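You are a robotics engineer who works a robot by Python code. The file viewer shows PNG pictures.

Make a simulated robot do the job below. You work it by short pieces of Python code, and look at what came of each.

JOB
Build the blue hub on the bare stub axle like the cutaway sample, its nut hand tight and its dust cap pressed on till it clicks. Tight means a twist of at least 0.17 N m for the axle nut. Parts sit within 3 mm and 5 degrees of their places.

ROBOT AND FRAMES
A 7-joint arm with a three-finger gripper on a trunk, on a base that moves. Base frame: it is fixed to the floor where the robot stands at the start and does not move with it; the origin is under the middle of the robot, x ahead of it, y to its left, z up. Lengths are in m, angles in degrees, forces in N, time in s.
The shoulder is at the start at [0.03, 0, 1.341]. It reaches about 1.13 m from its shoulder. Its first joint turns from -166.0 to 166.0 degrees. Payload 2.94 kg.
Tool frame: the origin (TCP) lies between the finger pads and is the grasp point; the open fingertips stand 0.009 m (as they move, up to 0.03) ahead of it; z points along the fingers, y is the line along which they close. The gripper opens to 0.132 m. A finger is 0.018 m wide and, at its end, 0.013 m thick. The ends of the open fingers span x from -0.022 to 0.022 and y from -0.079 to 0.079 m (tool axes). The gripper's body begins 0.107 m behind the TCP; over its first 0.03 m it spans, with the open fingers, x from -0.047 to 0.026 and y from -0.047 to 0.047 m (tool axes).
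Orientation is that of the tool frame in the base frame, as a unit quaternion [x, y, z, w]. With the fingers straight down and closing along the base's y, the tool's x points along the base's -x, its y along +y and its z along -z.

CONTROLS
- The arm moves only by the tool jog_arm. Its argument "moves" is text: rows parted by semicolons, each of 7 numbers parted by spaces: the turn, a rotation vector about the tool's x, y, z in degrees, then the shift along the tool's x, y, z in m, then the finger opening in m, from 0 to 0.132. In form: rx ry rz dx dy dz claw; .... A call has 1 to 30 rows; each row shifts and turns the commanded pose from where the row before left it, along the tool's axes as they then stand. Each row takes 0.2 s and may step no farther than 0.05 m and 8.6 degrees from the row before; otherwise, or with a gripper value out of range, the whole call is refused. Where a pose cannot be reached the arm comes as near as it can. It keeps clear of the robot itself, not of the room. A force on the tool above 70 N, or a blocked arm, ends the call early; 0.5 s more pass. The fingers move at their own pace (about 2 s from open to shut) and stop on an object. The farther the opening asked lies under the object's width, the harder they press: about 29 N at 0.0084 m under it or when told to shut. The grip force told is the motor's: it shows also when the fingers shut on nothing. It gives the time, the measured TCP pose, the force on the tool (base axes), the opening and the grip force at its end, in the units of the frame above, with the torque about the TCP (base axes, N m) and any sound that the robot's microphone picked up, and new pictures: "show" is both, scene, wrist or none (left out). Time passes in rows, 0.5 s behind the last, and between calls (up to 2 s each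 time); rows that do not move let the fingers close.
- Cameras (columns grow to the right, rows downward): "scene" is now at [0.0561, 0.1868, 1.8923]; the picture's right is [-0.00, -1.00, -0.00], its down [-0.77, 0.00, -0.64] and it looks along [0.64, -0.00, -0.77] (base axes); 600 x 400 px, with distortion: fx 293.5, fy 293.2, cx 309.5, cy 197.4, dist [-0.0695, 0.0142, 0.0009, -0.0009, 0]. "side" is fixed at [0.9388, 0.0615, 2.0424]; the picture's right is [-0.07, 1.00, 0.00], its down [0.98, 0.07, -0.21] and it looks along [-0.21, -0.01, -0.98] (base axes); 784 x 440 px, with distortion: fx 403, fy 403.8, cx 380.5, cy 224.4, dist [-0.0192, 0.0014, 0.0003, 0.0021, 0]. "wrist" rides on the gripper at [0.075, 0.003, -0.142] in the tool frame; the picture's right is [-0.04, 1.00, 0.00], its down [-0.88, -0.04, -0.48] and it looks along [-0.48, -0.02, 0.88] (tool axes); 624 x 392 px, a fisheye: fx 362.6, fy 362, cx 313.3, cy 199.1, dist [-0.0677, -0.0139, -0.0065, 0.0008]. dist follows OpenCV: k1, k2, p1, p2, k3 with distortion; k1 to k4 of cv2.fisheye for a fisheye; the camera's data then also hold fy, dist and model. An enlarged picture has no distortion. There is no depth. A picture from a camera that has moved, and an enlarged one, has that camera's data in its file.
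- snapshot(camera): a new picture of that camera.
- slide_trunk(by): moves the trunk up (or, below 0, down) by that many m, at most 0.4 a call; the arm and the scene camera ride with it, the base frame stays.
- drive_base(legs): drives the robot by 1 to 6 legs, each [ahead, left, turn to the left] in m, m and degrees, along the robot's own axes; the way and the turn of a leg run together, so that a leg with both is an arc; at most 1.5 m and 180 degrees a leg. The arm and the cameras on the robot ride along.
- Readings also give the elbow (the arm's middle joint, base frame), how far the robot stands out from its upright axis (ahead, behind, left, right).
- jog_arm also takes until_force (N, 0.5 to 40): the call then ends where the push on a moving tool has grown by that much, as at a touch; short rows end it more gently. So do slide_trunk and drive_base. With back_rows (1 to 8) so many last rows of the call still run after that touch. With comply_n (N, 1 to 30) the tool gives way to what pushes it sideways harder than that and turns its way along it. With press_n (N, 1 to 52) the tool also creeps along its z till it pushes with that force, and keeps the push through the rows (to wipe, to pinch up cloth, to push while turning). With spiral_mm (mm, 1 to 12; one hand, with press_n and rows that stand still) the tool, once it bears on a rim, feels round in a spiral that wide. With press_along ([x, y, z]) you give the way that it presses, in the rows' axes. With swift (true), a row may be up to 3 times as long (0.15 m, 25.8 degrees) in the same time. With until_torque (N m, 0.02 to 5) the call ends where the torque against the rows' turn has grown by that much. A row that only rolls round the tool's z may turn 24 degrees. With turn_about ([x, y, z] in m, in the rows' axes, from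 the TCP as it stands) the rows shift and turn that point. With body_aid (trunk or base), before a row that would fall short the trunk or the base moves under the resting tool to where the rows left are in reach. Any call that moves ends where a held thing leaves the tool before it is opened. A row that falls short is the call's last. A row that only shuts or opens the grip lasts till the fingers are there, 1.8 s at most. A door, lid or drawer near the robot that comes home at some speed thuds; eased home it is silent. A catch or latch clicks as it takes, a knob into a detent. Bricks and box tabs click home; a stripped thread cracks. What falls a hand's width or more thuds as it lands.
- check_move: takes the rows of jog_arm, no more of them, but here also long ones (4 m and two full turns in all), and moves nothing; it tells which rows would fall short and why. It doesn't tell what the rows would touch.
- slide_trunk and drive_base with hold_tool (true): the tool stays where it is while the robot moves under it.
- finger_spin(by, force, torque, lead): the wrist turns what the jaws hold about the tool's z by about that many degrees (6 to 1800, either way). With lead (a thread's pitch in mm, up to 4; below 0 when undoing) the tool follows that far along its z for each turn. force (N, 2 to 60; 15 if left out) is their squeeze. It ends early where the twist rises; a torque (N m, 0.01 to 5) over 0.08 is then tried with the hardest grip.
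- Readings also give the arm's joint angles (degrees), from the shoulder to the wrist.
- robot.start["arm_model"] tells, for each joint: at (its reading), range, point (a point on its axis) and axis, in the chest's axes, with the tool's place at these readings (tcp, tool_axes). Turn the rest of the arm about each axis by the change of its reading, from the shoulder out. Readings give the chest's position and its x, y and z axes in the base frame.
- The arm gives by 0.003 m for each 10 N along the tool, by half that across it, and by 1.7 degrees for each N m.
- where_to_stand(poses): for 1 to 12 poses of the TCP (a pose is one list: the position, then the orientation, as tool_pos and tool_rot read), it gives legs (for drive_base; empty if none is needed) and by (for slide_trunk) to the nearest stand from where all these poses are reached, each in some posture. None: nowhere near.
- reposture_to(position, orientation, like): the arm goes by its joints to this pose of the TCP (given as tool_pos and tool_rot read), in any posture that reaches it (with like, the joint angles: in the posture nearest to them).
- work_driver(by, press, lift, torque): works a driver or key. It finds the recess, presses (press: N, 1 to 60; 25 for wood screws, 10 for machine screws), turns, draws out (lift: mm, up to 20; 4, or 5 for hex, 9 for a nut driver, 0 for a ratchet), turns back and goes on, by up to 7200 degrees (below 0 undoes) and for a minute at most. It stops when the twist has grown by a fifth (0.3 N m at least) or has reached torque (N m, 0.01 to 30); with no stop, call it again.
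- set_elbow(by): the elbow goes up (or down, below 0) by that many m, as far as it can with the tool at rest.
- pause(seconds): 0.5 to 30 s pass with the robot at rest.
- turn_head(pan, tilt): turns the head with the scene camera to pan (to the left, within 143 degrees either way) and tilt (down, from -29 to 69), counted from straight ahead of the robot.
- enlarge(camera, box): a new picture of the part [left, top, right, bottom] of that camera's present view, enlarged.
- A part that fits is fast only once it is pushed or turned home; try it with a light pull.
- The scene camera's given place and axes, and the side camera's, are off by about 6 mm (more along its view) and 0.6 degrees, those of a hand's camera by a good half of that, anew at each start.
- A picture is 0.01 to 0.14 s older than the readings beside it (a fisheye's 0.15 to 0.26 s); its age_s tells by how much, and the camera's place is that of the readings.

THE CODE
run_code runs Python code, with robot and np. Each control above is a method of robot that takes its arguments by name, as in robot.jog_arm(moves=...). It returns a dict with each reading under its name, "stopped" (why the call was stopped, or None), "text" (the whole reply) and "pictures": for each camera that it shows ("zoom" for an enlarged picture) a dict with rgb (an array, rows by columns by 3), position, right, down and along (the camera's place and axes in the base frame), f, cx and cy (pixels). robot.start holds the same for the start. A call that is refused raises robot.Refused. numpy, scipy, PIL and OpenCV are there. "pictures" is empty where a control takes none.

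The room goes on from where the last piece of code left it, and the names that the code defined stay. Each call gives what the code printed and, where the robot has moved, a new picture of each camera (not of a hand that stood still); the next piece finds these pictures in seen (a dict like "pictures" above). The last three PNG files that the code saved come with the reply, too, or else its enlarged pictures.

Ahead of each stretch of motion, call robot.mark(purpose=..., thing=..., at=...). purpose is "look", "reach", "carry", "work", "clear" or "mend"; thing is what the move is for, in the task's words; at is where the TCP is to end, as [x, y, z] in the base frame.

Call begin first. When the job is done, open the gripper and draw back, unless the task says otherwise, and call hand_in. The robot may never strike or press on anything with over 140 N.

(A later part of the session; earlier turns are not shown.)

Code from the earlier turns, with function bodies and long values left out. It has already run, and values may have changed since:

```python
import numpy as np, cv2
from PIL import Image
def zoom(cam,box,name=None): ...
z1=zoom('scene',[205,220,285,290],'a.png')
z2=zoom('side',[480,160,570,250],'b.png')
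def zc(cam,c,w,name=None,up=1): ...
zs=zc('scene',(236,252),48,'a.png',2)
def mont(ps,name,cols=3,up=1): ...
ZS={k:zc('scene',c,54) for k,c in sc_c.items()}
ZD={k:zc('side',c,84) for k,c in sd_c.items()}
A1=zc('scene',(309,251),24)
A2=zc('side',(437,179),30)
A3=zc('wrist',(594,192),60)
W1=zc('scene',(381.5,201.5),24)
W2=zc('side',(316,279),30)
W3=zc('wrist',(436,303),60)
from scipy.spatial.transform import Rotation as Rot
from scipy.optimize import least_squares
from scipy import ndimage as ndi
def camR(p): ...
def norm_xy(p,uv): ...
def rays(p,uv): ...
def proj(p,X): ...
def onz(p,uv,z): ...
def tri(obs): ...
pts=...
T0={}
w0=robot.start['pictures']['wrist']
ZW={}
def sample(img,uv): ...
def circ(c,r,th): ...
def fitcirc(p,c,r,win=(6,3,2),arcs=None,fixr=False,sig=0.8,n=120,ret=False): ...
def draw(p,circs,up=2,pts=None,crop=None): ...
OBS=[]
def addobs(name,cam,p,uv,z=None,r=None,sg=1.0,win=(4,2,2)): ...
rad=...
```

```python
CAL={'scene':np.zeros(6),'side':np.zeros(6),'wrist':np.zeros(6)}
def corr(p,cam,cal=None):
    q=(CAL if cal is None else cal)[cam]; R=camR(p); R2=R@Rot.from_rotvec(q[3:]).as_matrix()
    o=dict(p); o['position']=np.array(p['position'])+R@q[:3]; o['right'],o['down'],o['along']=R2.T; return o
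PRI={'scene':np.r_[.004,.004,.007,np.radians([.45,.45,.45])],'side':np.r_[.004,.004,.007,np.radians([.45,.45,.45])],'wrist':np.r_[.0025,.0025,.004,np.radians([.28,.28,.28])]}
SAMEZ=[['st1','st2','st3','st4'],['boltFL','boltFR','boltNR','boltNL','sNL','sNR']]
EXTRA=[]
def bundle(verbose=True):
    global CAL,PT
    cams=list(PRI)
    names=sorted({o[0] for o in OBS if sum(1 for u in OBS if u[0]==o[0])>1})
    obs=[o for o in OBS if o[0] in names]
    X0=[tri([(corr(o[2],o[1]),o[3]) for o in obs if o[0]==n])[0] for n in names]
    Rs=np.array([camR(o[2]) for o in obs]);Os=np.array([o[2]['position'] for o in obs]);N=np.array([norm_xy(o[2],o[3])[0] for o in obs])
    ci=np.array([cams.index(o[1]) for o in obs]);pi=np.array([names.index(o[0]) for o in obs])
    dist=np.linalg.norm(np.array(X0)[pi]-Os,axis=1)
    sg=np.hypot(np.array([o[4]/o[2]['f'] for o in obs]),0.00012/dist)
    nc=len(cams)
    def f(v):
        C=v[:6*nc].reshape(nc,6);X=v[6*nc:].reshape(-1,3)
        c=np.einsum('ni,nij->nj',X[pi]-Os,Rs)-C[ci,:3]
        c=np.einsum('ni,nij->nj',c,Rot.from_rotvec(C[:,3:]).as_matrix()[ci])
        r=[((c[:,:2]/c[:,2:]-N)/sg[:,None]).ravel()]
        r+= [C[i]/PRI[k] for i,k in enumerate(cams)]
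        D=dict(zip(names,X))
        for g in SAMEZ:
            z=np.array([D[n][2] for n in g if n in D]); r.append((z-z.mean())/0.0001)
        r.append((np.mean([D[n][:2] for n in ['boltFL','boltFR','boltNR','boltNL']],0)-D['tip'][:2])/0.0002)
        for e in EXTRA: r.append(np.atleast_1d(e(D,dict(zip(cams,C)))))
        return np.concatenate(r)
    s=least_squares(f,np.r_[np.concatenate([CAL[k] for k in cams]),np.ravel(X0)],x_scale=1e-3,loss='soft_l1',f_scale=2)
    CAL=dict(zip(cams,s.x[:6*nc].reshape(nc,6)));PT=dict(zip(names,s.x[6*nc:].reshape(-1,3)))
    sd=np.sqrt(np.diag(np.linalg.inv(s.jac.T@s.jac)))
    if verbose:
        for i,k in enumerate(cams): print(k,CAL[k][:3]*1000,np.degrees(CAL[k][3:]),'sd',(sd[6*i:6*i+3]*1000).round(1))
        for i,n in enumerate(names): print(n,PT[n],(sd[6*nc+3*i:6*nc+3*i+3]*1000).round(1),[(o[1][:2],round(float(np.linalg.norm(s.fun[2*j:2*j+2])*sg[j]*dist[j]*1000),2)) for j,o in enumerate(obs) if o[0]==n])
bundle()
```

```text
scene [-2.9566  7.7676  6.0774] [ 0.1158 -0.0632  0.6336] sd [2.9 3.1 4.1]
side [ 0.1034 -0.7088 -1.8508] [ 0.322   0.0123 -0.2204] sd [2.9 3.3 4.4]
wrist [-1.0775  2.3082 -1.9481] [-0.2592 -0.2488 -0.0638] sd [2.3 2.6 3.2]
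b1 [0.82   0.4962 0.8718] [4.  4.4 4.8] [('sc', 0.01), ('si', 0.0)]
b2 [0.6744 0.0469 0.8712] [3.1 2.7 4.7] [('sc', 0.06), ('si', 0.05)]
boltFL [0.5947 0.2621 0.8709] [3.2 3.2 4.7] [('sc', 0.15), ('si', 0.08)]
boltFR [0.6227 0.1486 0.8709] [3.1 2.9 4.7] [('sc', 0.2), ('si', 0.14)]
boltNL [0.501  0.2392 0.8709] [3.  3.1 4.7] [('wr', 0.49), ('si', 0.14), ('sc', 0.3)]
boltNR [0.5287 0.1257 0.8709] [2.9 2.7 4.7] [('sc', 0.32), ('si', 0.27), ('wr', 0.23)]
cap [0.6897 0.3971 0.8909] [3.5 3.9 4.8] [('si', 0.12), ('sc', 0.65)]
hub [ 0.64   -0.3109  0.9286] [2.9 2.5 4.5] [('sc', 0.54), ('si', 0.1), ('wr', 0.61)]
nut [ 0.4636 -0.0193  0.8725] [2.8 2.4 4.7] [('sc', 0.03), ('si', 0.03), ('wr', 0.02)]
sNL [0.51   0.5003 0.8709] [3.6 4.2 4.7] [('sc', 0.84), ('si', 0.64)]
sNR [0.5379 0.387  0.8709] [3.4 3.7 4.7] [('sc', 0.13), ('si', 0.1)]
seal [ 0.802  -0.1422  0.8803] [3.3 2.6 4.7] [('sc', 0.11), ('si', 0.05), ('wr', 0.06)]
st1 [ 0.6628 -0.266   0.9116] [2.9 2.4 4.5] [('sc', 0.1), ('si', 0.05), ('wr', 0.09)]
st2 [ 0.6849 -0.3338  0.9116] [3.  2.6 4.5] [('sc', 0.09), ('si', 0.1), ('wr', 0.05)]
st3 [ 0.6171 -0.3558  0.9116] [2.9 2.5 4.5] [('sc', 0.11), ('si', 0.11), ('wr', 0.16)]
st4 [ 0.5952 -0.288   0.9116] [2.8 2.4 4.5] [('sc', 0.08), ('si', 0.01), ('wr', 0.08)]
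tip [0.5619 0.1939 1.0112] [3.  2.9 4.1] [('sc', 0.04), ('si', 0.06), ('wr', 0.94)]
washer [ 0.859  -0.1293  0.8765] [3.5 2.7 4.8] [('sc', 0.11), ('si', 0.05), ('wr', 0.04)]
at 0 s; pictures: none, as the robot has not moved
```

```python
def tabax():
    e=(PT['boltFR']-PT['boltNR']+PT['boltFL']-PT['boltNL']);e2=(PT['boltNL']-PT['boltNR']+PT['boltFL']-PT['boltFR'])
    a=(np.arctan2(e[1],e[0])+np.arctan2(-e2[0],e2[1]))/2
    return a,np.array([np.cos(a),np.sin(a),0]),np.array([-np.sin(a),np.cos(a),0])
ta,tx,ty=tabax();print(np.degrees(ta))
sc=(PT['sNL']+PT['sNR'])/2+(PT['tip']-(PT['boltNL']+PT['boltNR'])/2);print(sc)
def rect(p,o,u,v,ur,vr,s=10,grid=10):
    # o origin, u right, v up ; ranges in mm ; s px per mm
    U,V=np.meshgrid(np.arange(ur[0],ur[1],1/s),np.arange(vr[1],vr[0],-1/s))
    X=np.array(o)+(U[...,None]*u+V[...,None]*v)/1000
    uv=proj(p,X.reshape(-1,3)).reshape(U.shape+(2,)).astype(np.float32)
    im=cv2.remap(p['rgb'],uv[...,0],uv[...,1],cv2.INTER_CUBIC)
    im=(255*(im/255.)**0.7).astype(np.uint8)
    ov=im.copy()
    for a in range(int(np.ceil(ur[0]/grid))*grid,int(ur[1]),grid):
        x=int(round((a-ur[0])*s));cv2.line(ov,(x,0),(x,im.shape[0]),(0,255,0),1);cv2.putText(ov,str(a),(x+2,12),0,.45,(255,255,255),1)
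    for a in range(int(np.ceil(vr[0]/grid))*grid,int(vr[1]),grid):
        y=int(round((vr[1]-a)*s));cv2.line(ov,(0,y),(im.shape[1],y),(0,255,0),1);cv2.putText(ov,str(a),(2,y-2),0,.45,(255,255,255),1)
    return cv2.addWeighted(im,.5,ov,.5,0)
ez=np.array([0,0,1.])
Image.fromarray(rect(corr(zs,'scene'),sc,-ty,ez,(-65,65),(-100,15))).save('a.png')
def fitaxial(p,xy,z,r,arcs=None,win=(5,3,2)):
    c=np.r_[xy,z]
    c,r,res,E=fitcirc(p,c,r,win,arcs,ret=True)
    def f(q):
        X=onz(p,E,q[0]);return (np.hypot(X[:,0]-xy[0],X[:,1]-xy[1])-q[1])*1000
    s=least_squares(f,[z,r],loss='cauchy',f_scale=.2,x_scale=1e-3);return s.x,np.median(abs(s.fun))
def sideview(p,o,ur,vr,s=8):
    d=np.array(o)-p['position'];d[2]=0;d/=np.linalg.norm(d);u=np.cross(d,ez)
    return rect(p,o,u,ez,ur,vr,s)
mont([sideview(corr(ZS['axle'],'scene'),PT['tip'],(-35,35),(-160,20),6),sideview(corr(ZW['axle'],'wrist'),PT['tip'],(-35,35),(-160,20),6)],'b.png',2)
```

```text
13.72961794650165
[0.571  0.4551 1.0112]
at 0 s; pictures: a.png, b.png
```

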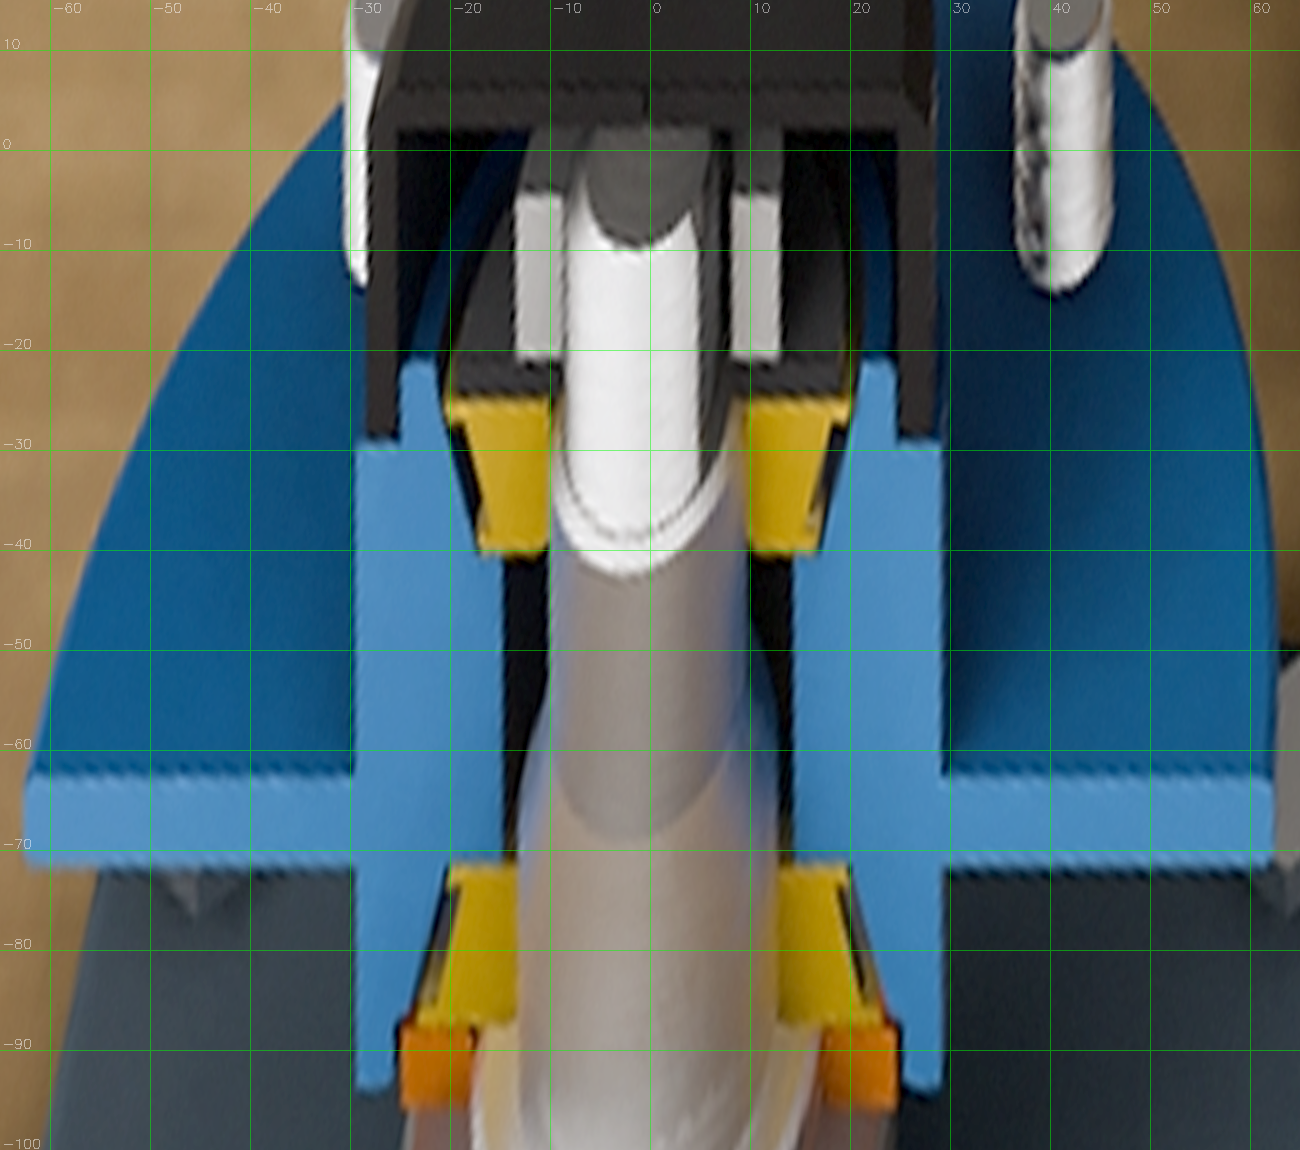

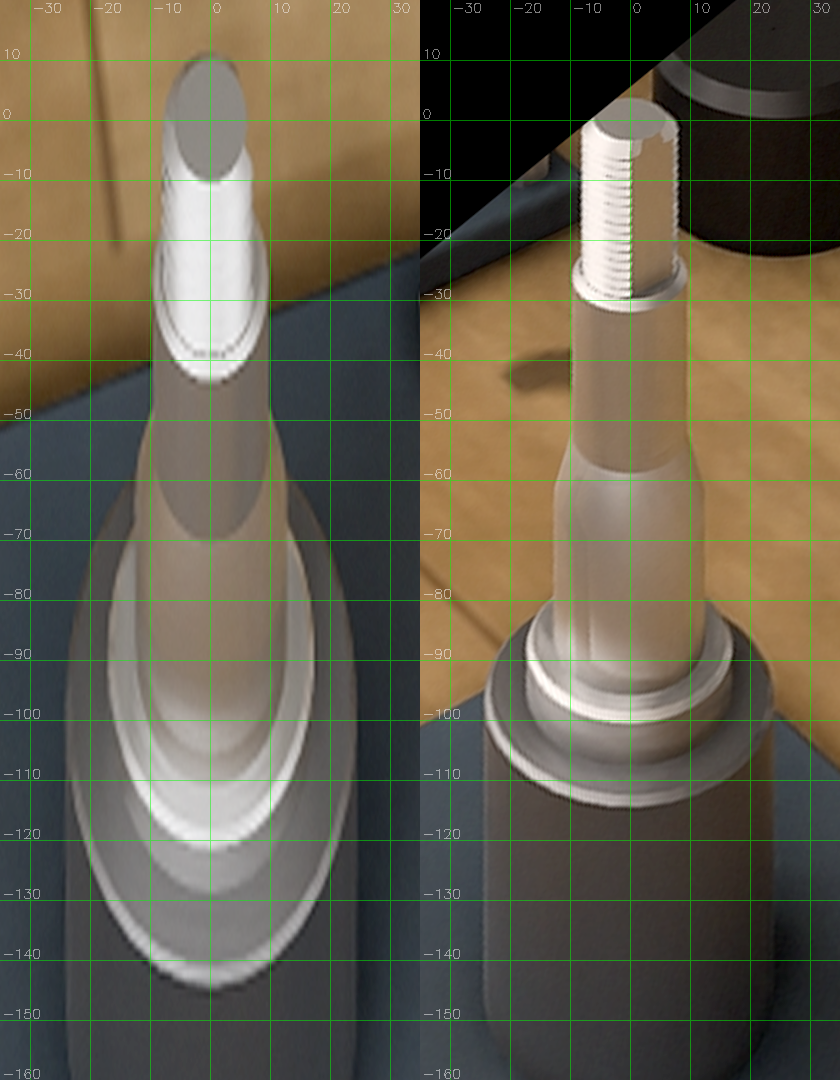

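```python
G1=zoom('scene',[480,190,600,290]);G2=zoom('side',[140,0,270,80]);G3=zoom('wrist',[430,100,610,330]);G4=zoom('wrist',[40,140,200,330])
mont([G1,G2,G3,G4],'a.png',2)
def Rdown(yaw):  # yaw 0: closing along base y, tool x = -X
    return Rot.from_euler('z',yaw,degrees=True)*Rot.from_quat([0,1,0,0])
P=[]
for k in ['seal','washer','b1','b2','hub','nut','cap','tip']:
    P.append([float(v) for v in np.r_[PT[k]+[0,0,0.015],Rdown(13.7).as_quat()]])
P.append([float(v) for v in np.r_[PT['tip']+[0,0,0.12],Rdown(13.7).as_quat()]])
print(robot.where_to_stand(poses=P)['text'])
print(robot.start['text'])
```

```text
legs: [[0.225, 0.15, 0.0]]
by: 0.0
time_s: 0.0
tool_pos: [0.385, -0.366, 1.2265]
tool_rot: [0.0, 1.0, 0.0, 0.0]
wrist_force: [0.1, 0.5, -0.3]
moment: [-0.02, 0.04, 0.03]
gripper_width: 0.132
grip_force: 0.0
joint angles: [46.0, 6.3, 22.3, 102.7, 0.1, 48.6, -46.1]
elbow: [0.1445, -0.1192, 1.7373]
trunk travel left (down, up): [-0.405, 0.135]
robot x, y, heading: [0.0009, -0.0042, -0.3]
stands out: [0.451, 0.27, 0.27, 0.455]
chest position: [0.0049, -0.002, 1.3392]
chest axes: [[1.0, 0.0, -0.003], [0.0, 1.0, 0.0016], [0.003, -0.0016, 1.0]]
head pan, tilt: [-0.2, 50.3]
at 0 s; pictures: scene, wrist, side, a.png
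```

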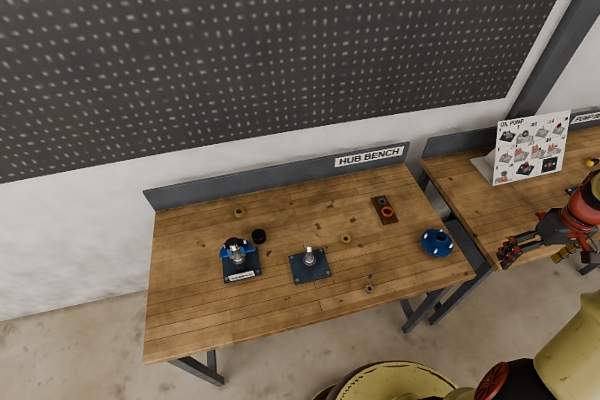

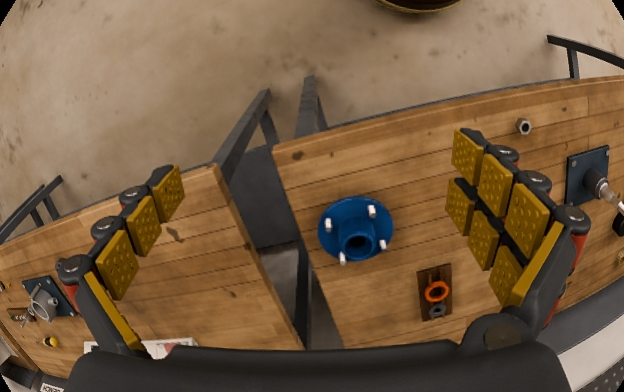

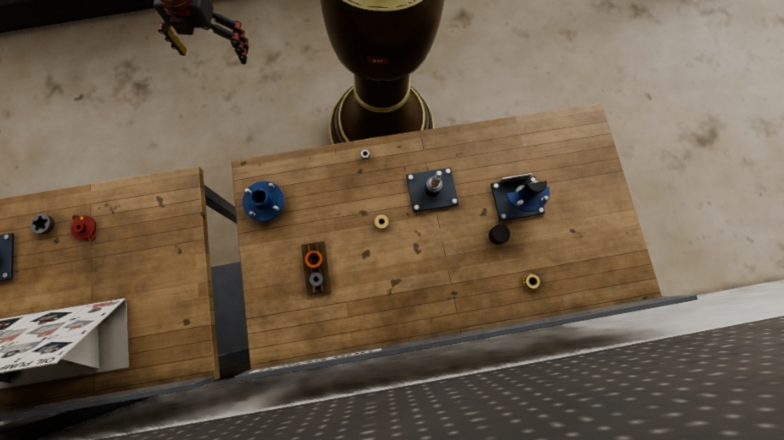

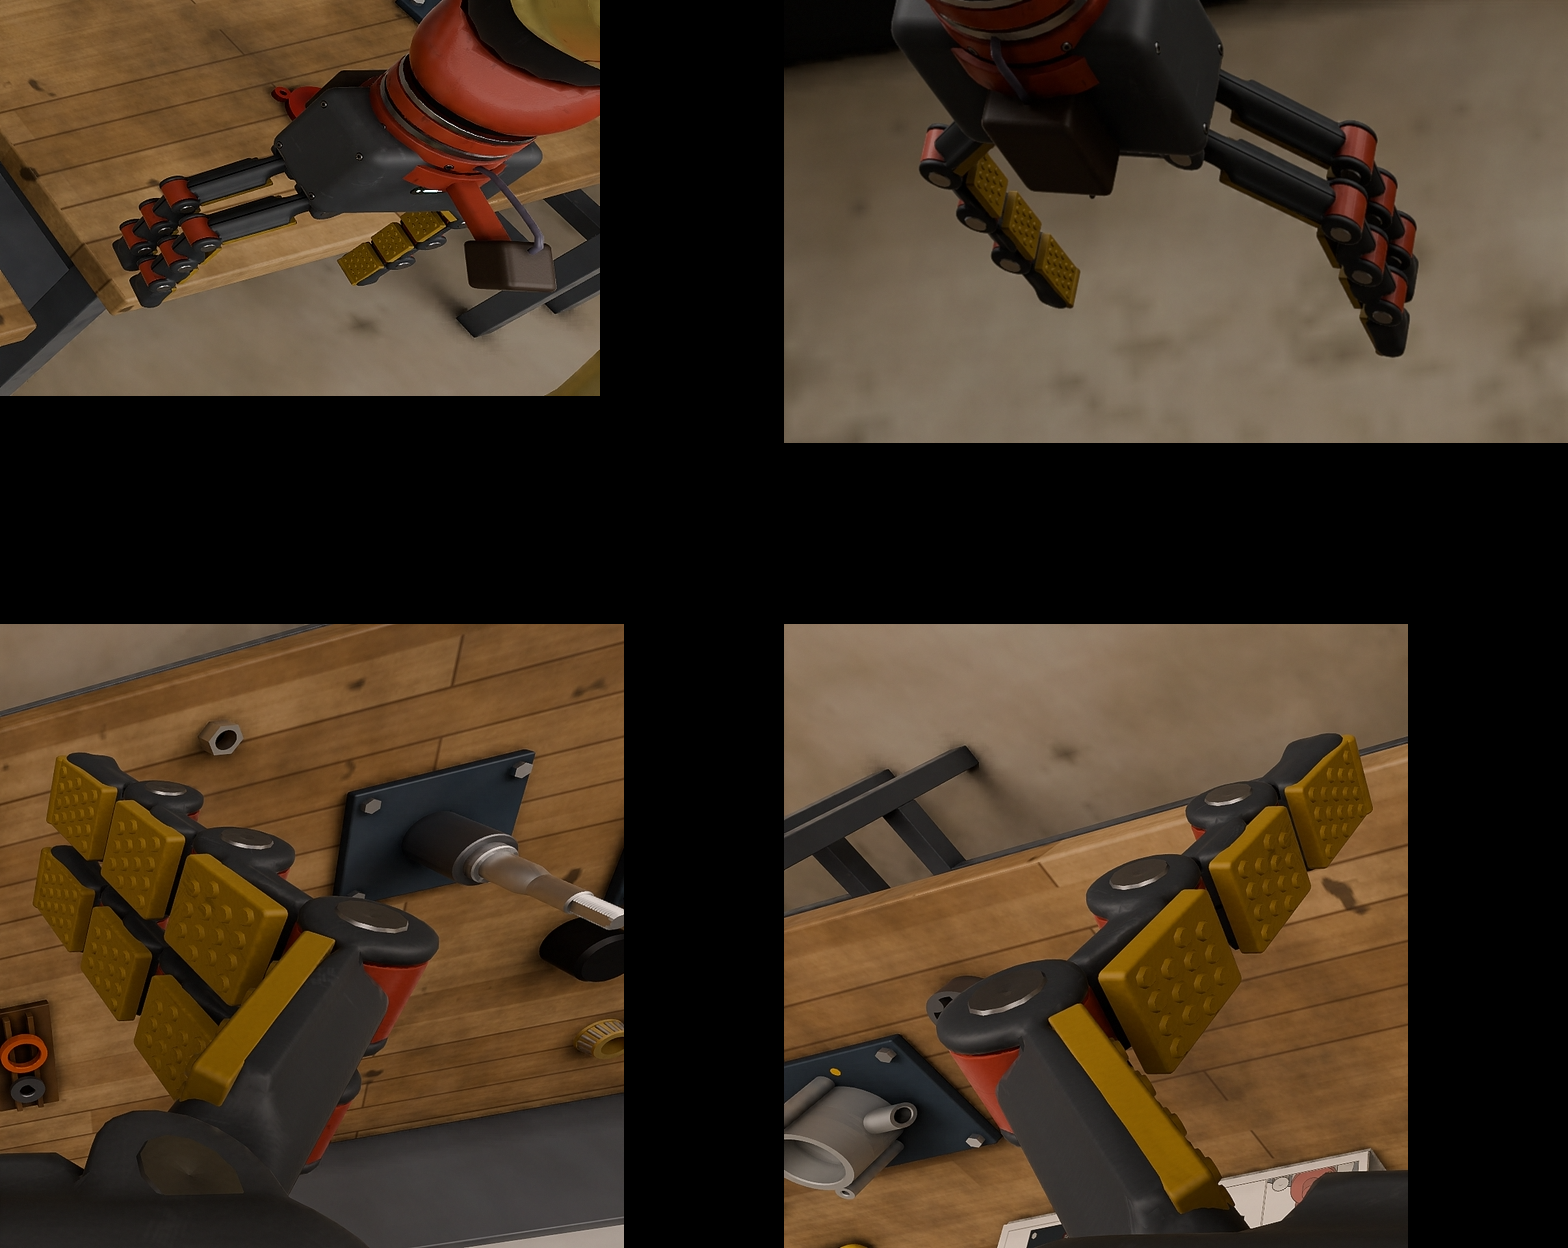

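```python
sd0=corr(robot.start['pictures']['side'],'side');sc0=corr(robot.start['pictures']['scene'],'scene')
print('table corners',onz(sd0,[(232,161),(602,104)],0.8556),onz(sc0,[(143,363),(475,275)],0.8556))
print('legs',onz(sc0,[(220,385),(406,332)],0))
def test(bx,by,h,dz=0,keys=['seal','washer','b1','b2','hub','nut','cap','tip','hi']):
    Rz=Rot.from_euler('z',-h,degrees=True);P=[]
    for k in keys:
        X=PT['tip']+[0,0,0.13] if k=='hi' else PT[k]+[0,0,0.015]
        P.append([float(v) for v in np.r_[Rz.apply(X-[bx,by,dz]),(Rz*Rdown(13.7)).as_quat()]])
    return robot.where_to_stand(poses=P)['text'].replace('\n',' ')
for c in [(0.10,0.14,0,0),(0.12,0.14,0,0),(0.14,0.14,0,0),(0.10,0.14,0,-0.1),(0.12,0.14,0,-0.1),(0.16,0.14,0,0),(0.18,0.14,0,0)]:
    print(c,test(*c))
for k in ['seal','washer','b1','b2','hub','nut','cap','tip','hi']: print(k,test(0,0,0,0,[k]),'|',test(0.12,0.14,0,0,[k]))
zoom('side',[290,0,470,160],'a.png');zoom('scene',[140,270,480,400],'b.png')
```

```text
table corners [[ 0.5112 -0.4356  0.8556]
 [ 0.2305  0.7323  0.8556]] [[ 0.2269  0.7294  0.8556]
 [ 0.5109 -0.433   0.8556]]
legs [[ 0.2643  0.7034  0.    ]
 [ 0.5331 -0.388  -0.    ]]
(0.1, 0.14, 0, 0) legs: [[0.15, 0.0, 0.0]] by: 0.0
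(0.12, 0.14, 0, 0) legs: [[0.075, 0.0, 0.0]] by: -0.1
(0.14, 0.14, 0, 0) legs: [[0.075, 0.0, 0.0]] by: 0.0
(0.1, 0.14, 0, -0.1) legs: [[0.15, 0.075, 0.0]] by: 0.0
(0.12, 0.14, 0, -0.1) legs: [[0.075, 0.0, 0.0]] by: 0.0
(0.16, 0.14, 0, 0) legs: [[0.075, 0.0, 0.0]] by: 0.0
(0.18, 0.14, 0, 0) legs: [[0.075, 0.0, 0.0]] by: 0.0
seal legs: [[0.15, 0.0, 0.0]] by: 0.0 | legs: [[0.075, 0.0, 0.0]] by: 0.0
washer legs: [[0.15, -0.075, 0.0]] by: -0.1 | legs: [[0.075, -0.075, 0.0]] by: 0.0
b1 legs: [[0.225, 0.15, 0.0]] by: 0.0 | legs: [[0.075, 0.075, 0.0]] by: 0.0
b2 legs: [] by: 0.0 | legs: [] by: 0.0
hub legs: [] by: 0.0 | legs: [] by: 0.0
nut legs: [] by: 0.0 | legs: [] by: 0.0
cap legs: [[0.075, 0.075, 0.0]] by: 0.0 | legs: [] by: 0.0
tip legs: [] by: 0.0 | legs: [] by: 0.0
hi legs: [] by: 0.0 | legs: [] by: 0.0
at 0 s; pictures: scene, wrist, side, a.png, b.png
```

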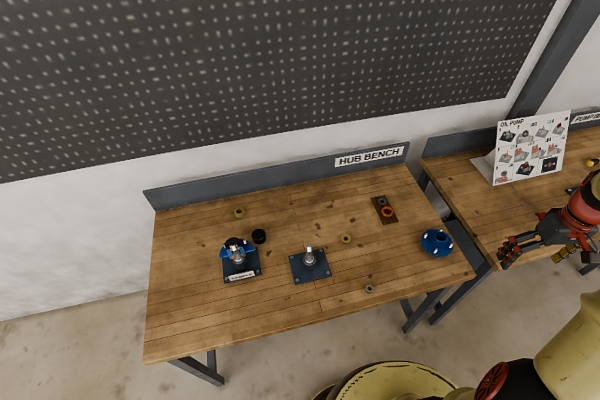

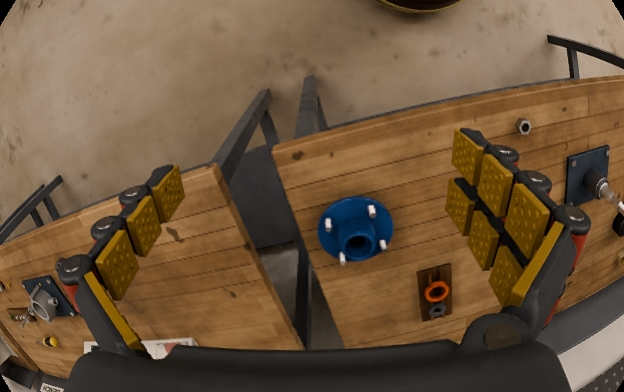

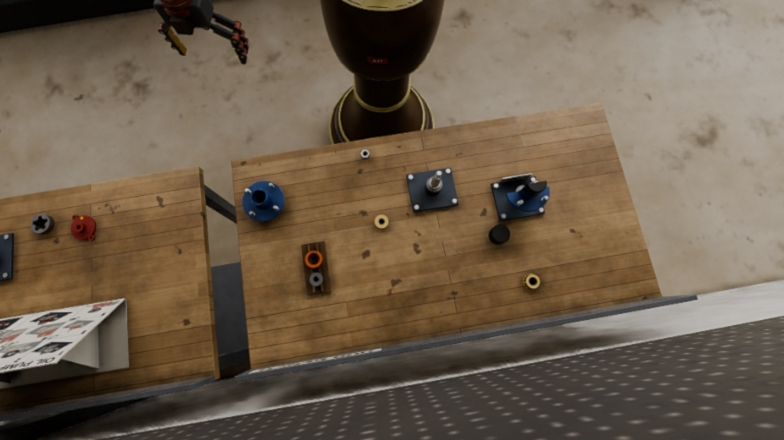

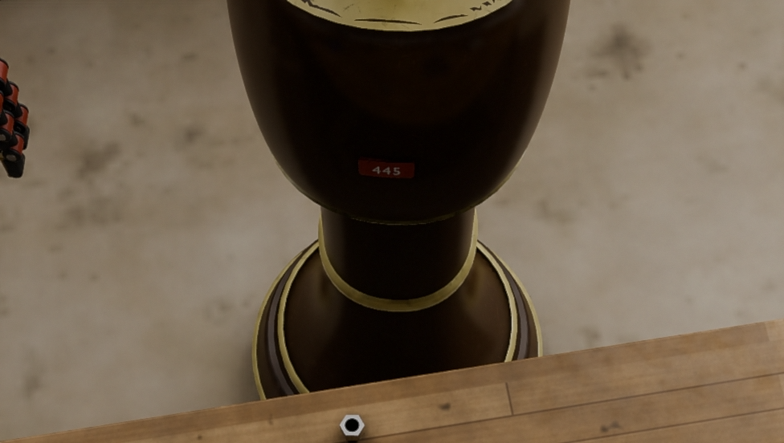

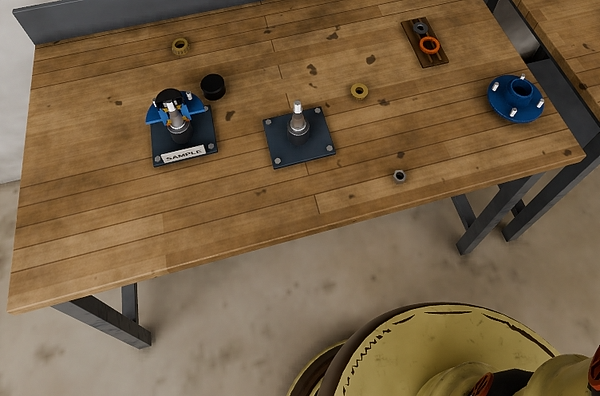

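```python
S=robot.start
cmdP=np.array(S['tool_pos']);cmdR=Rot.from_quat(S['tool_rot'])
def rowto(P0,R0,P1,R1,g):
    return np.r_[(R0.inv()*R1).as_rotvec(degrees=True),R0.inv().apply(np.array(P1)-P0),g]
def fmt(rows): return '; '.join(' '.join('%.5f'%v for v in r) for r in rows)
for d in [0.70,0.74,0.78,0.80,0.82,0.84]:
    X=np.array([0.031+d*np.cos(-.3),d*np.sin(-.3),0.89])
    print(d,robot.check_move(moves=fmt([rowto(cmdP,cmdR,X,Rdown(0),0.08)]))['text'])
# torso silhouette in side view
pz=corr(zoom('side',[290,0,470,160]),'side')
for uvl,uvr in [((229,10),(568,10)),((240,80),(557,80)),((268,155),(530,155))]:
    a,b=rays(pz,[uvl,uvr]);m=(a+b)/2;m/=np.linalg.norm(m);t=(0-pz['position'][0])/m[0]
    print(pz['position']+t*m,t*np.linalg.norm(a-b)/2)
```

```text
0.7 every row is in reach
0.74 every row is in reach
0.78 every row is in reach
0.8 every row is in reach
0.82 every row is in reach
0.84 every row is in reach
[ 0.     -0.0001  0.9677] 0.19009109928262818
[0.     0.0005 0.8528] 0.19382305491144045
[0.     0.0018 0.7046] 0.1776110490481573
at 0 s; pictures: scene, wrist, side, 071_zoom.png
```

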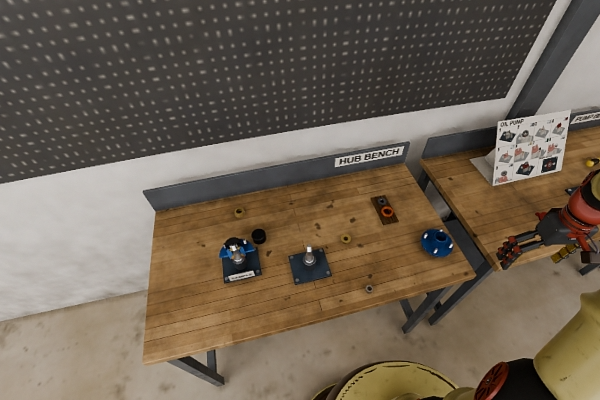

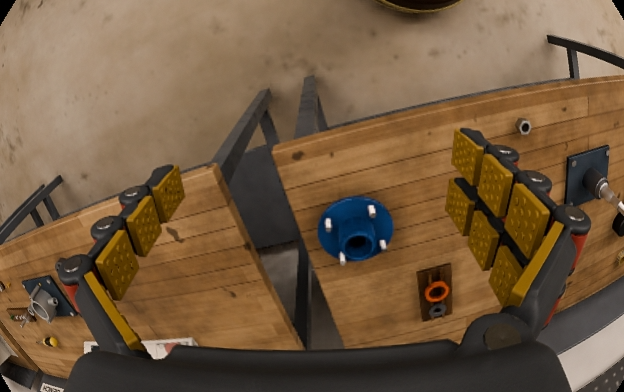

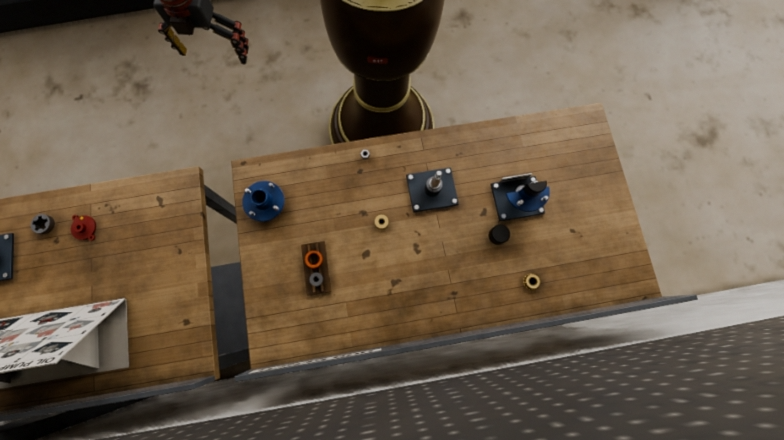

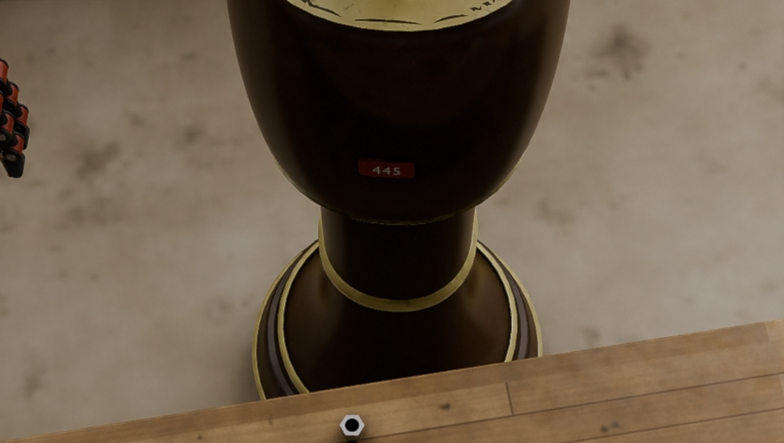

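```python
F1=zoom('wrist',[430,115,550,245]);F2=zoom('wrist',[95,150,205,260])
F3=zc('side',(178,42),60);F4=zc('side',(240,50),60);F5=zc('scene',(509,256),48);F6=zc('scene',(562,254),48)
def tool2w(X,P,R): return P+R.apply(X)
def padpts(w,zt):
    L=[]
    for x in (-.022,-.004,.004,.022): L.append([x,w/2,zt])
    for x in (-.009,.009): L.append([x,-w/2,zt])
    return np.array(L)
X=tool2w(padpts(.132,.009),cmdP,cmdR)
mont([draw(corr(F1,'wrist'),[],1.5,X),draw(corr(F2,'wrist'),[],1.5,X)],'a.png',2)
mont([draw(corr(p,c),[],1,X) for p,c in [(F3,'side'),(F4,'side'),(F5,'scene'),(F6,'scene')]],'b.png',2)
r=robot.snapshot(camera='wrist');print(r['text']);print({a:b for a,b in r['pictures']['wrist'].items() if a!='rgb'})
```

```text
taken
{'position': array([ 0.3106, -0.3626,  1.3711]), 'right': array([ 0.043 ,  0.9991, -0.0007]), 'down': array([ 0.8795, -0.0375,  0.4743]), 'along': array([ 0.4739, -0.0209, -0.8804]), 'f': 362.6, 'cx': 313.3, 'cy': 199.1, 'fy': 362.0, 'dist': array([-0.0677, -0.0139, -0.0065,  0.0008]), 'model': 'fisheye', 'age_s': 0.181}
at 0 s; pictures: a.png, b.png
```

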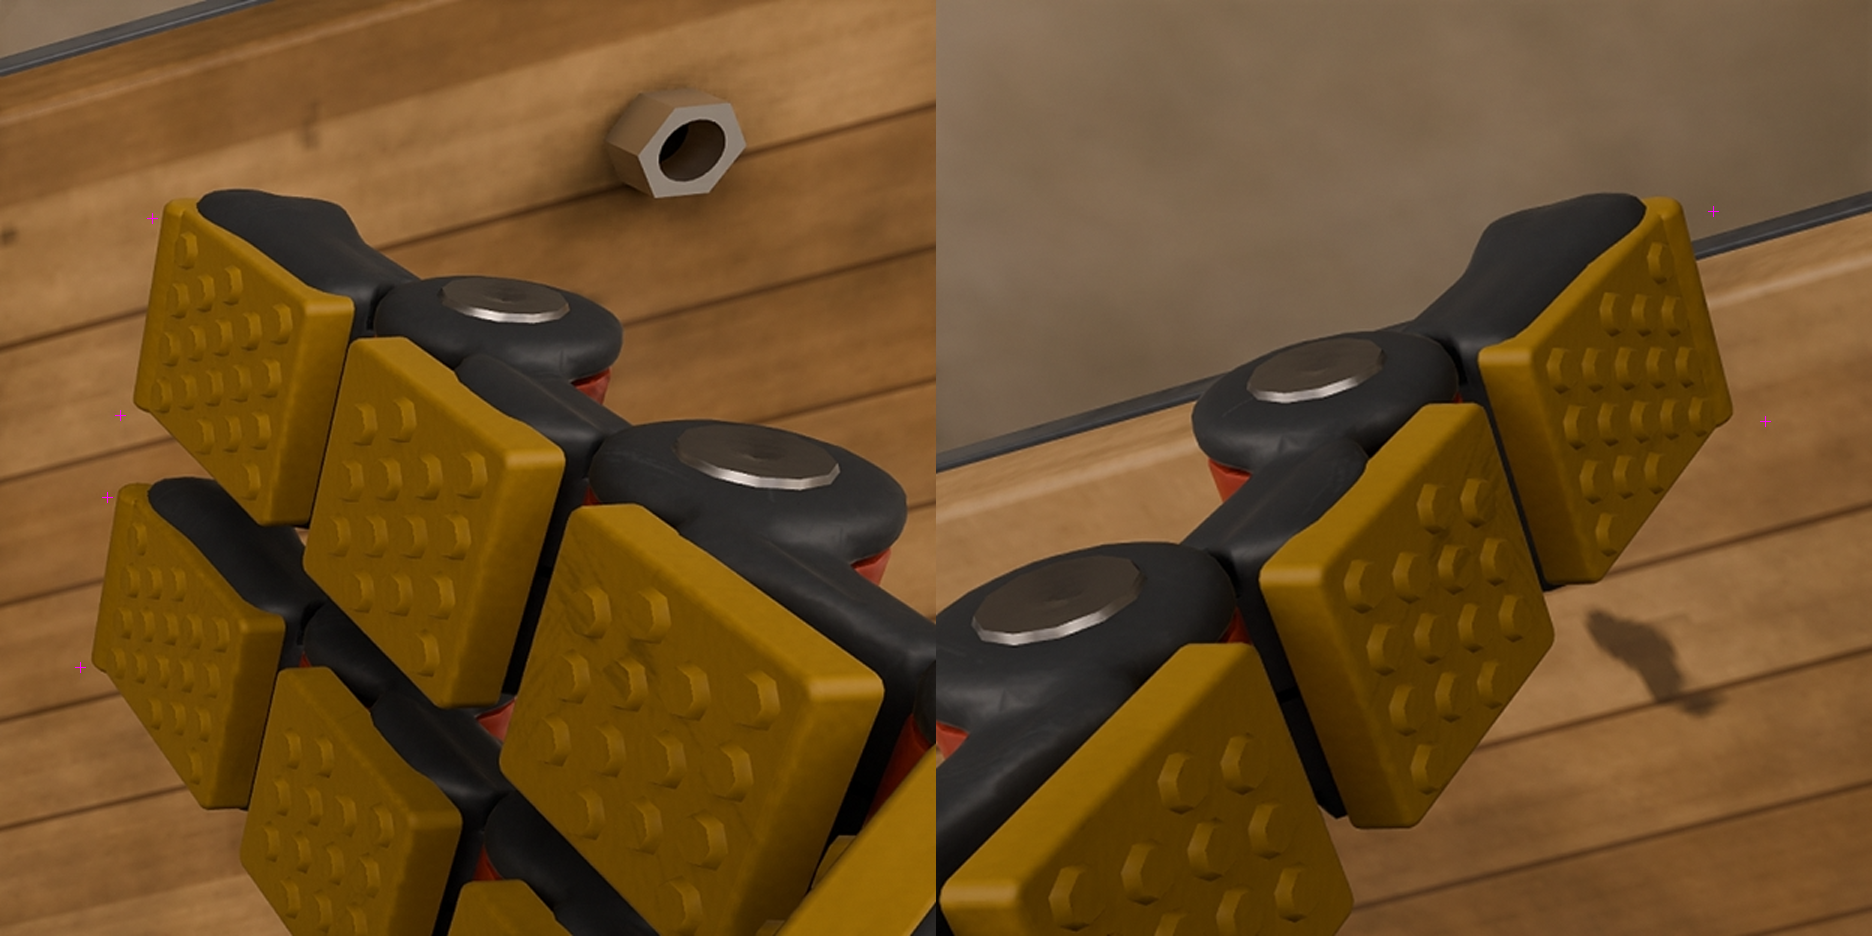

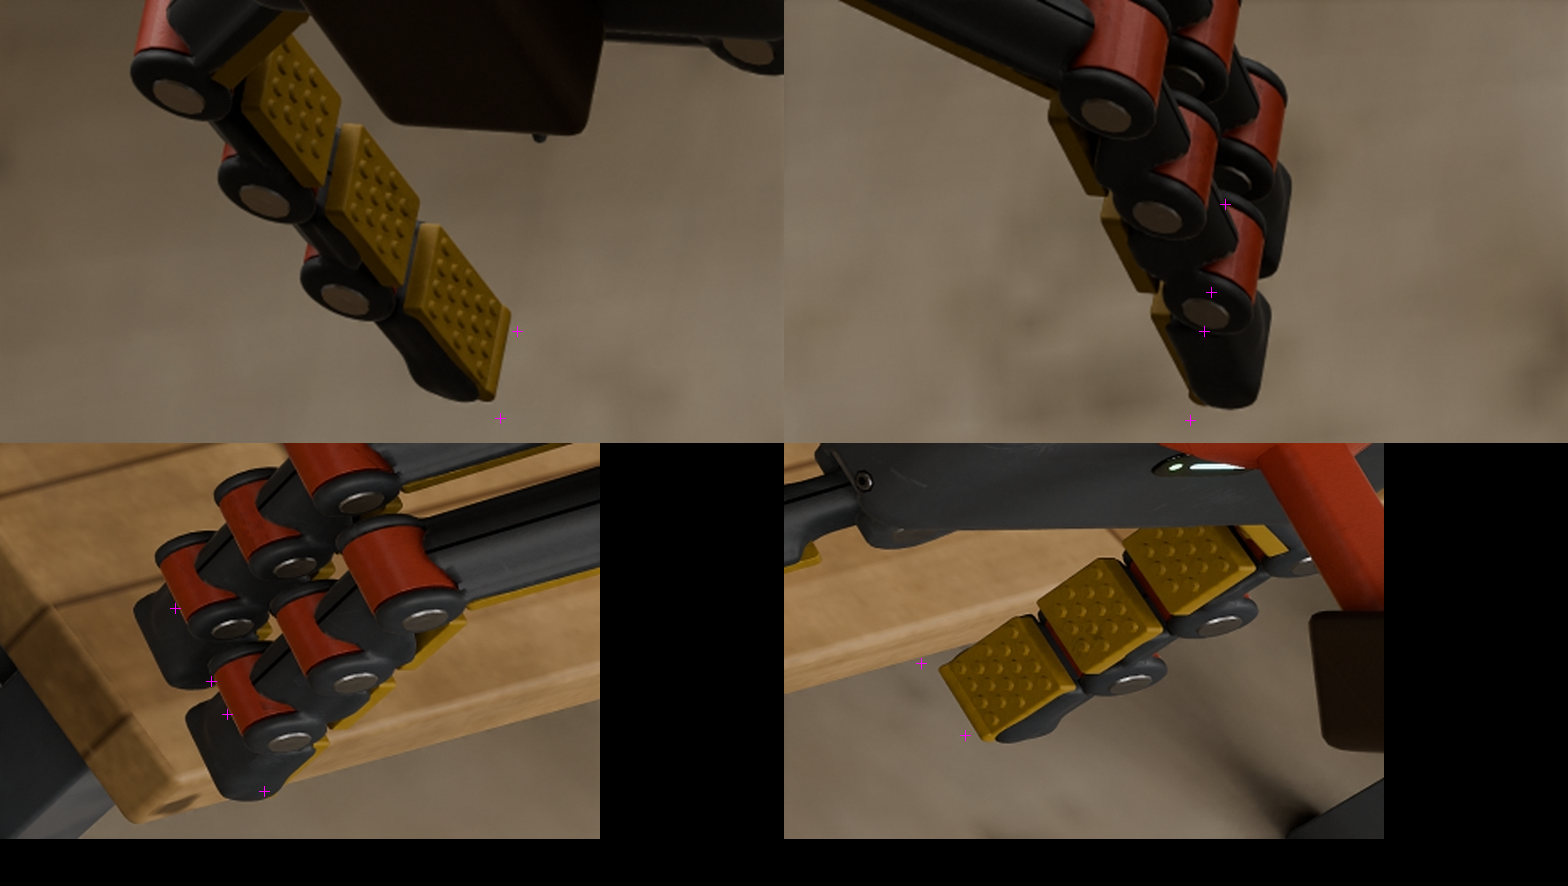

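```python
PP=padpts(.132,.009)
for i,uv in [(3,(164,201)),(2,(133,406)),(1,(119,486)),(0,(91,662))]: addobs('pad%d'%i,'wrist',F1,(np.array(uv)+.5)/1.5-.5,sg=2)
for i,uv in [(5,(744,199)),(4,(798,416))]: addobs('pad%d'%i,'wrist',F2,(np.array(uv)+.5)/1.5-.5,sg=2)
addobs('pad5','side',F3,(511,309),sg=2);addobs('pad4','side',F3,(494,401),sg=2);addobs('pad0','side',F4,(409,404),sg=2)
addobs('pad4','scene',F6,(154,226),sg=2);addobs('pad5','scene',F6,(203,300),sg=2)
bundle()
for i in (0,4,5): print(i,PP[i],cmdR.inv().apply(PT['pad%d'%i]-cmdP))
P_start,R_start=cmdP.copy(),cmdR
robot.mark(purpose='reach',thing='seal',at=[0.802,-0.142,0.90])
r=robot.drive_base(legs=[[0.10,0.14,0.0]]);print(r['text'])
w=robot.snapshot(camera='wrist')['pictures']['wrist']
Rm=Rot.from_quat(r['tool_rot']);print(Rm.inv().apply(w['position']-np.array(r['tool_pos'])),Rm.inv().as_matrix()@camR(w))
print(R_start.inv().as_matrix()@camR(w0))
```

```text
scene [-2.5932  8.1122  6.4133] [ 0.1596 -0.0669  0.5971] sd [2.8 2.9 4.2]
side [-0.2548  0.094  -1.7034] [ 0.3955  0.0234 -0.2583] sd [2.9 3.2 4.4]
wrist [-0.8392  2.0464 -2.7193] [-0.3662 -0.2278 -0.0752] sd [2.2 2.5 3.2]
b1 [0.8192 0.4954 0.8736] [3.9 4.4 4.8] [('sc', 0.04), ('si', 0.03)]
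b2 [0.674  0.0467 0.873 ] [3.  2.7 4.7] [('sc', 0.08), ('si', 0.06)]
boltFL [0.5944 0.2616 0.8728] [3.1 3.2 4.7] [('sc', 0.19), ('si', 0.1)]
boltFR [0.6224 0.1482 0.8728] [3.  2.9 4.7] [('sc', 0.2), ('si', 0.14)]
boltNL [0.5008 0.2387 0.8728] [3.  3.1 4.7] [('wr', 0.36), ('si', 0.1), ('sc', 0.31)]
boltNR [0.5285 0.1254 0.8727] [2.9 2.7 4.7] [('sc', 0.31), ('si', 0.24), ('wr', 0.19)]
cap [0.6891 0.3965 0.8926] [3.5 3.8 4.7] [('si', 0.13), ('sc', 0.73)]
hub [ 0.64   -0.3106  0.9303] [2.9 2.4 4.4] [('sc', 0.54), ('si', 0.1), ('wr', 0.71)]
nut [ 0.4636 -0.0195  0.8743] [2.7 2.4 4.6] [('sc', 0.14), ('si', 0.1), ('wr', 0.06)]
pad0 [ 0.4051 -0.2994  1.22  ] [2.5 2.1 3.5] [('wr', 0.02), ('si', 0.03)]
pad4 [ 0.3921 -0.4331  1.22  ] [2.6 2.5 3.5] [('wr', 0.1), ('si', 0.33), ('sc', 0.27)]
pad5 [ 0.3735 -0.4329  1.2207] [2.6 2.5 3.5] [('wr', 0.12), ('si', 0.28), ('sc', 0.83)]
sNL [0.5096 0.4994 0.8728] [3.5 4.2 4.7] [('sc', 0.79), ('si', 0.65)]
sNR [0.5375 0.3862 0.8728] [3.3 3.7 4.7] [('sc', 0.14), ('si', 0.12)]
seal [ 0.8016 -0.142   0.8823] [3.3 2.6 4.7] [('sc', 0.18), ('si', 0.03), ('wr', 0.13)]
st1 [ 0.6627 -0.2657  0.9133] [2.9 2.4 4.5] [('sc', 0.11), ('si', 0.08), ('wr', 0.05)]
st2 [ 0.6848 -0.3333  0.9133] [3.  2.5 4.5] [('sc', 0.08), ('si', 0.11), ('wr', 0.06)]
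st3 [ 0.6172 -0.3554  0.9133] [2.9 2.5 4.5] [('sc', 0.04), ('si', 0.06), ('wr', 0.09)]
st4 [ 0.5952 -0.2877  0.9133] [2.8 2.4 4.5] [('sc', 0.06), ('si', 0.06), ('wr', 0.01)]
tip [0.5616 0.1935 1.0126] [2.9 2.9 4.1] [('sc', 0.03), ('si', 0.08), ('wr', 0.46)]
washer [ 0.8585 -0.129   0.8787] [3.5 2.7 4.7] [('sc', 0.15), ('si', 0.03), ('wr', 0.14)]
0 [-0.022  0.066  0.009] [-0.0201  0.0666  0.0065]
4 [-0.009 -0.066  0.009] [-0.0071 -0.0671  0.0065]
5 [ 0.009 -0.066  0.009] [ 0.0115 -0.0669  0.0058]
time_s: 2.0
tool_pos: [0.4832, -0.2325, 1.2277]
tool_rot: [-0.001, 1.0, 0.001, 0.0]
wrist_force: [-0.3, -0.2, -0.3]
moment: [-0.03, -0.01, 0.03]
gripper_width: 0.132
grip_force: 0.1
joint angles: [46.0, 6.4, 22.2, 102.7, 0.1, 48.7, -46.1]
elbow: [0.2435, 0.0101, 1.7433]
trunk travel left (down, up): [-0.405, 0.135]
robot x, y, heading: [0.0969, 0.1319, 0.1]
stands out: [0.452, 0.282, 0.27, 0.454]
chest position: [0.103, 0.1314, 1.3403]
chest axes: [[1.0, 0.0011, -0.0034], [-0.0011, 1.0, 0.001], [0.0034, -0.001, 1.0]]
head pan, tilt: [-0.2, 50.3]
[ 0.0732  0.0044 -0.1435] [[-0.0432 -0.8796 -0.4737]
 [ 0.9991 -0.0377 -0.021 ]
 [ 0.0006 -0.4741  0.8804]]
[[-0.043  -0.8795 -0.4739]
 [ 0.9991 -0.0375 -0.021 ]
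 [ 0.0007 -0.4743  0.8803]]
at 2 s; pictures: scene, wrist, side
```

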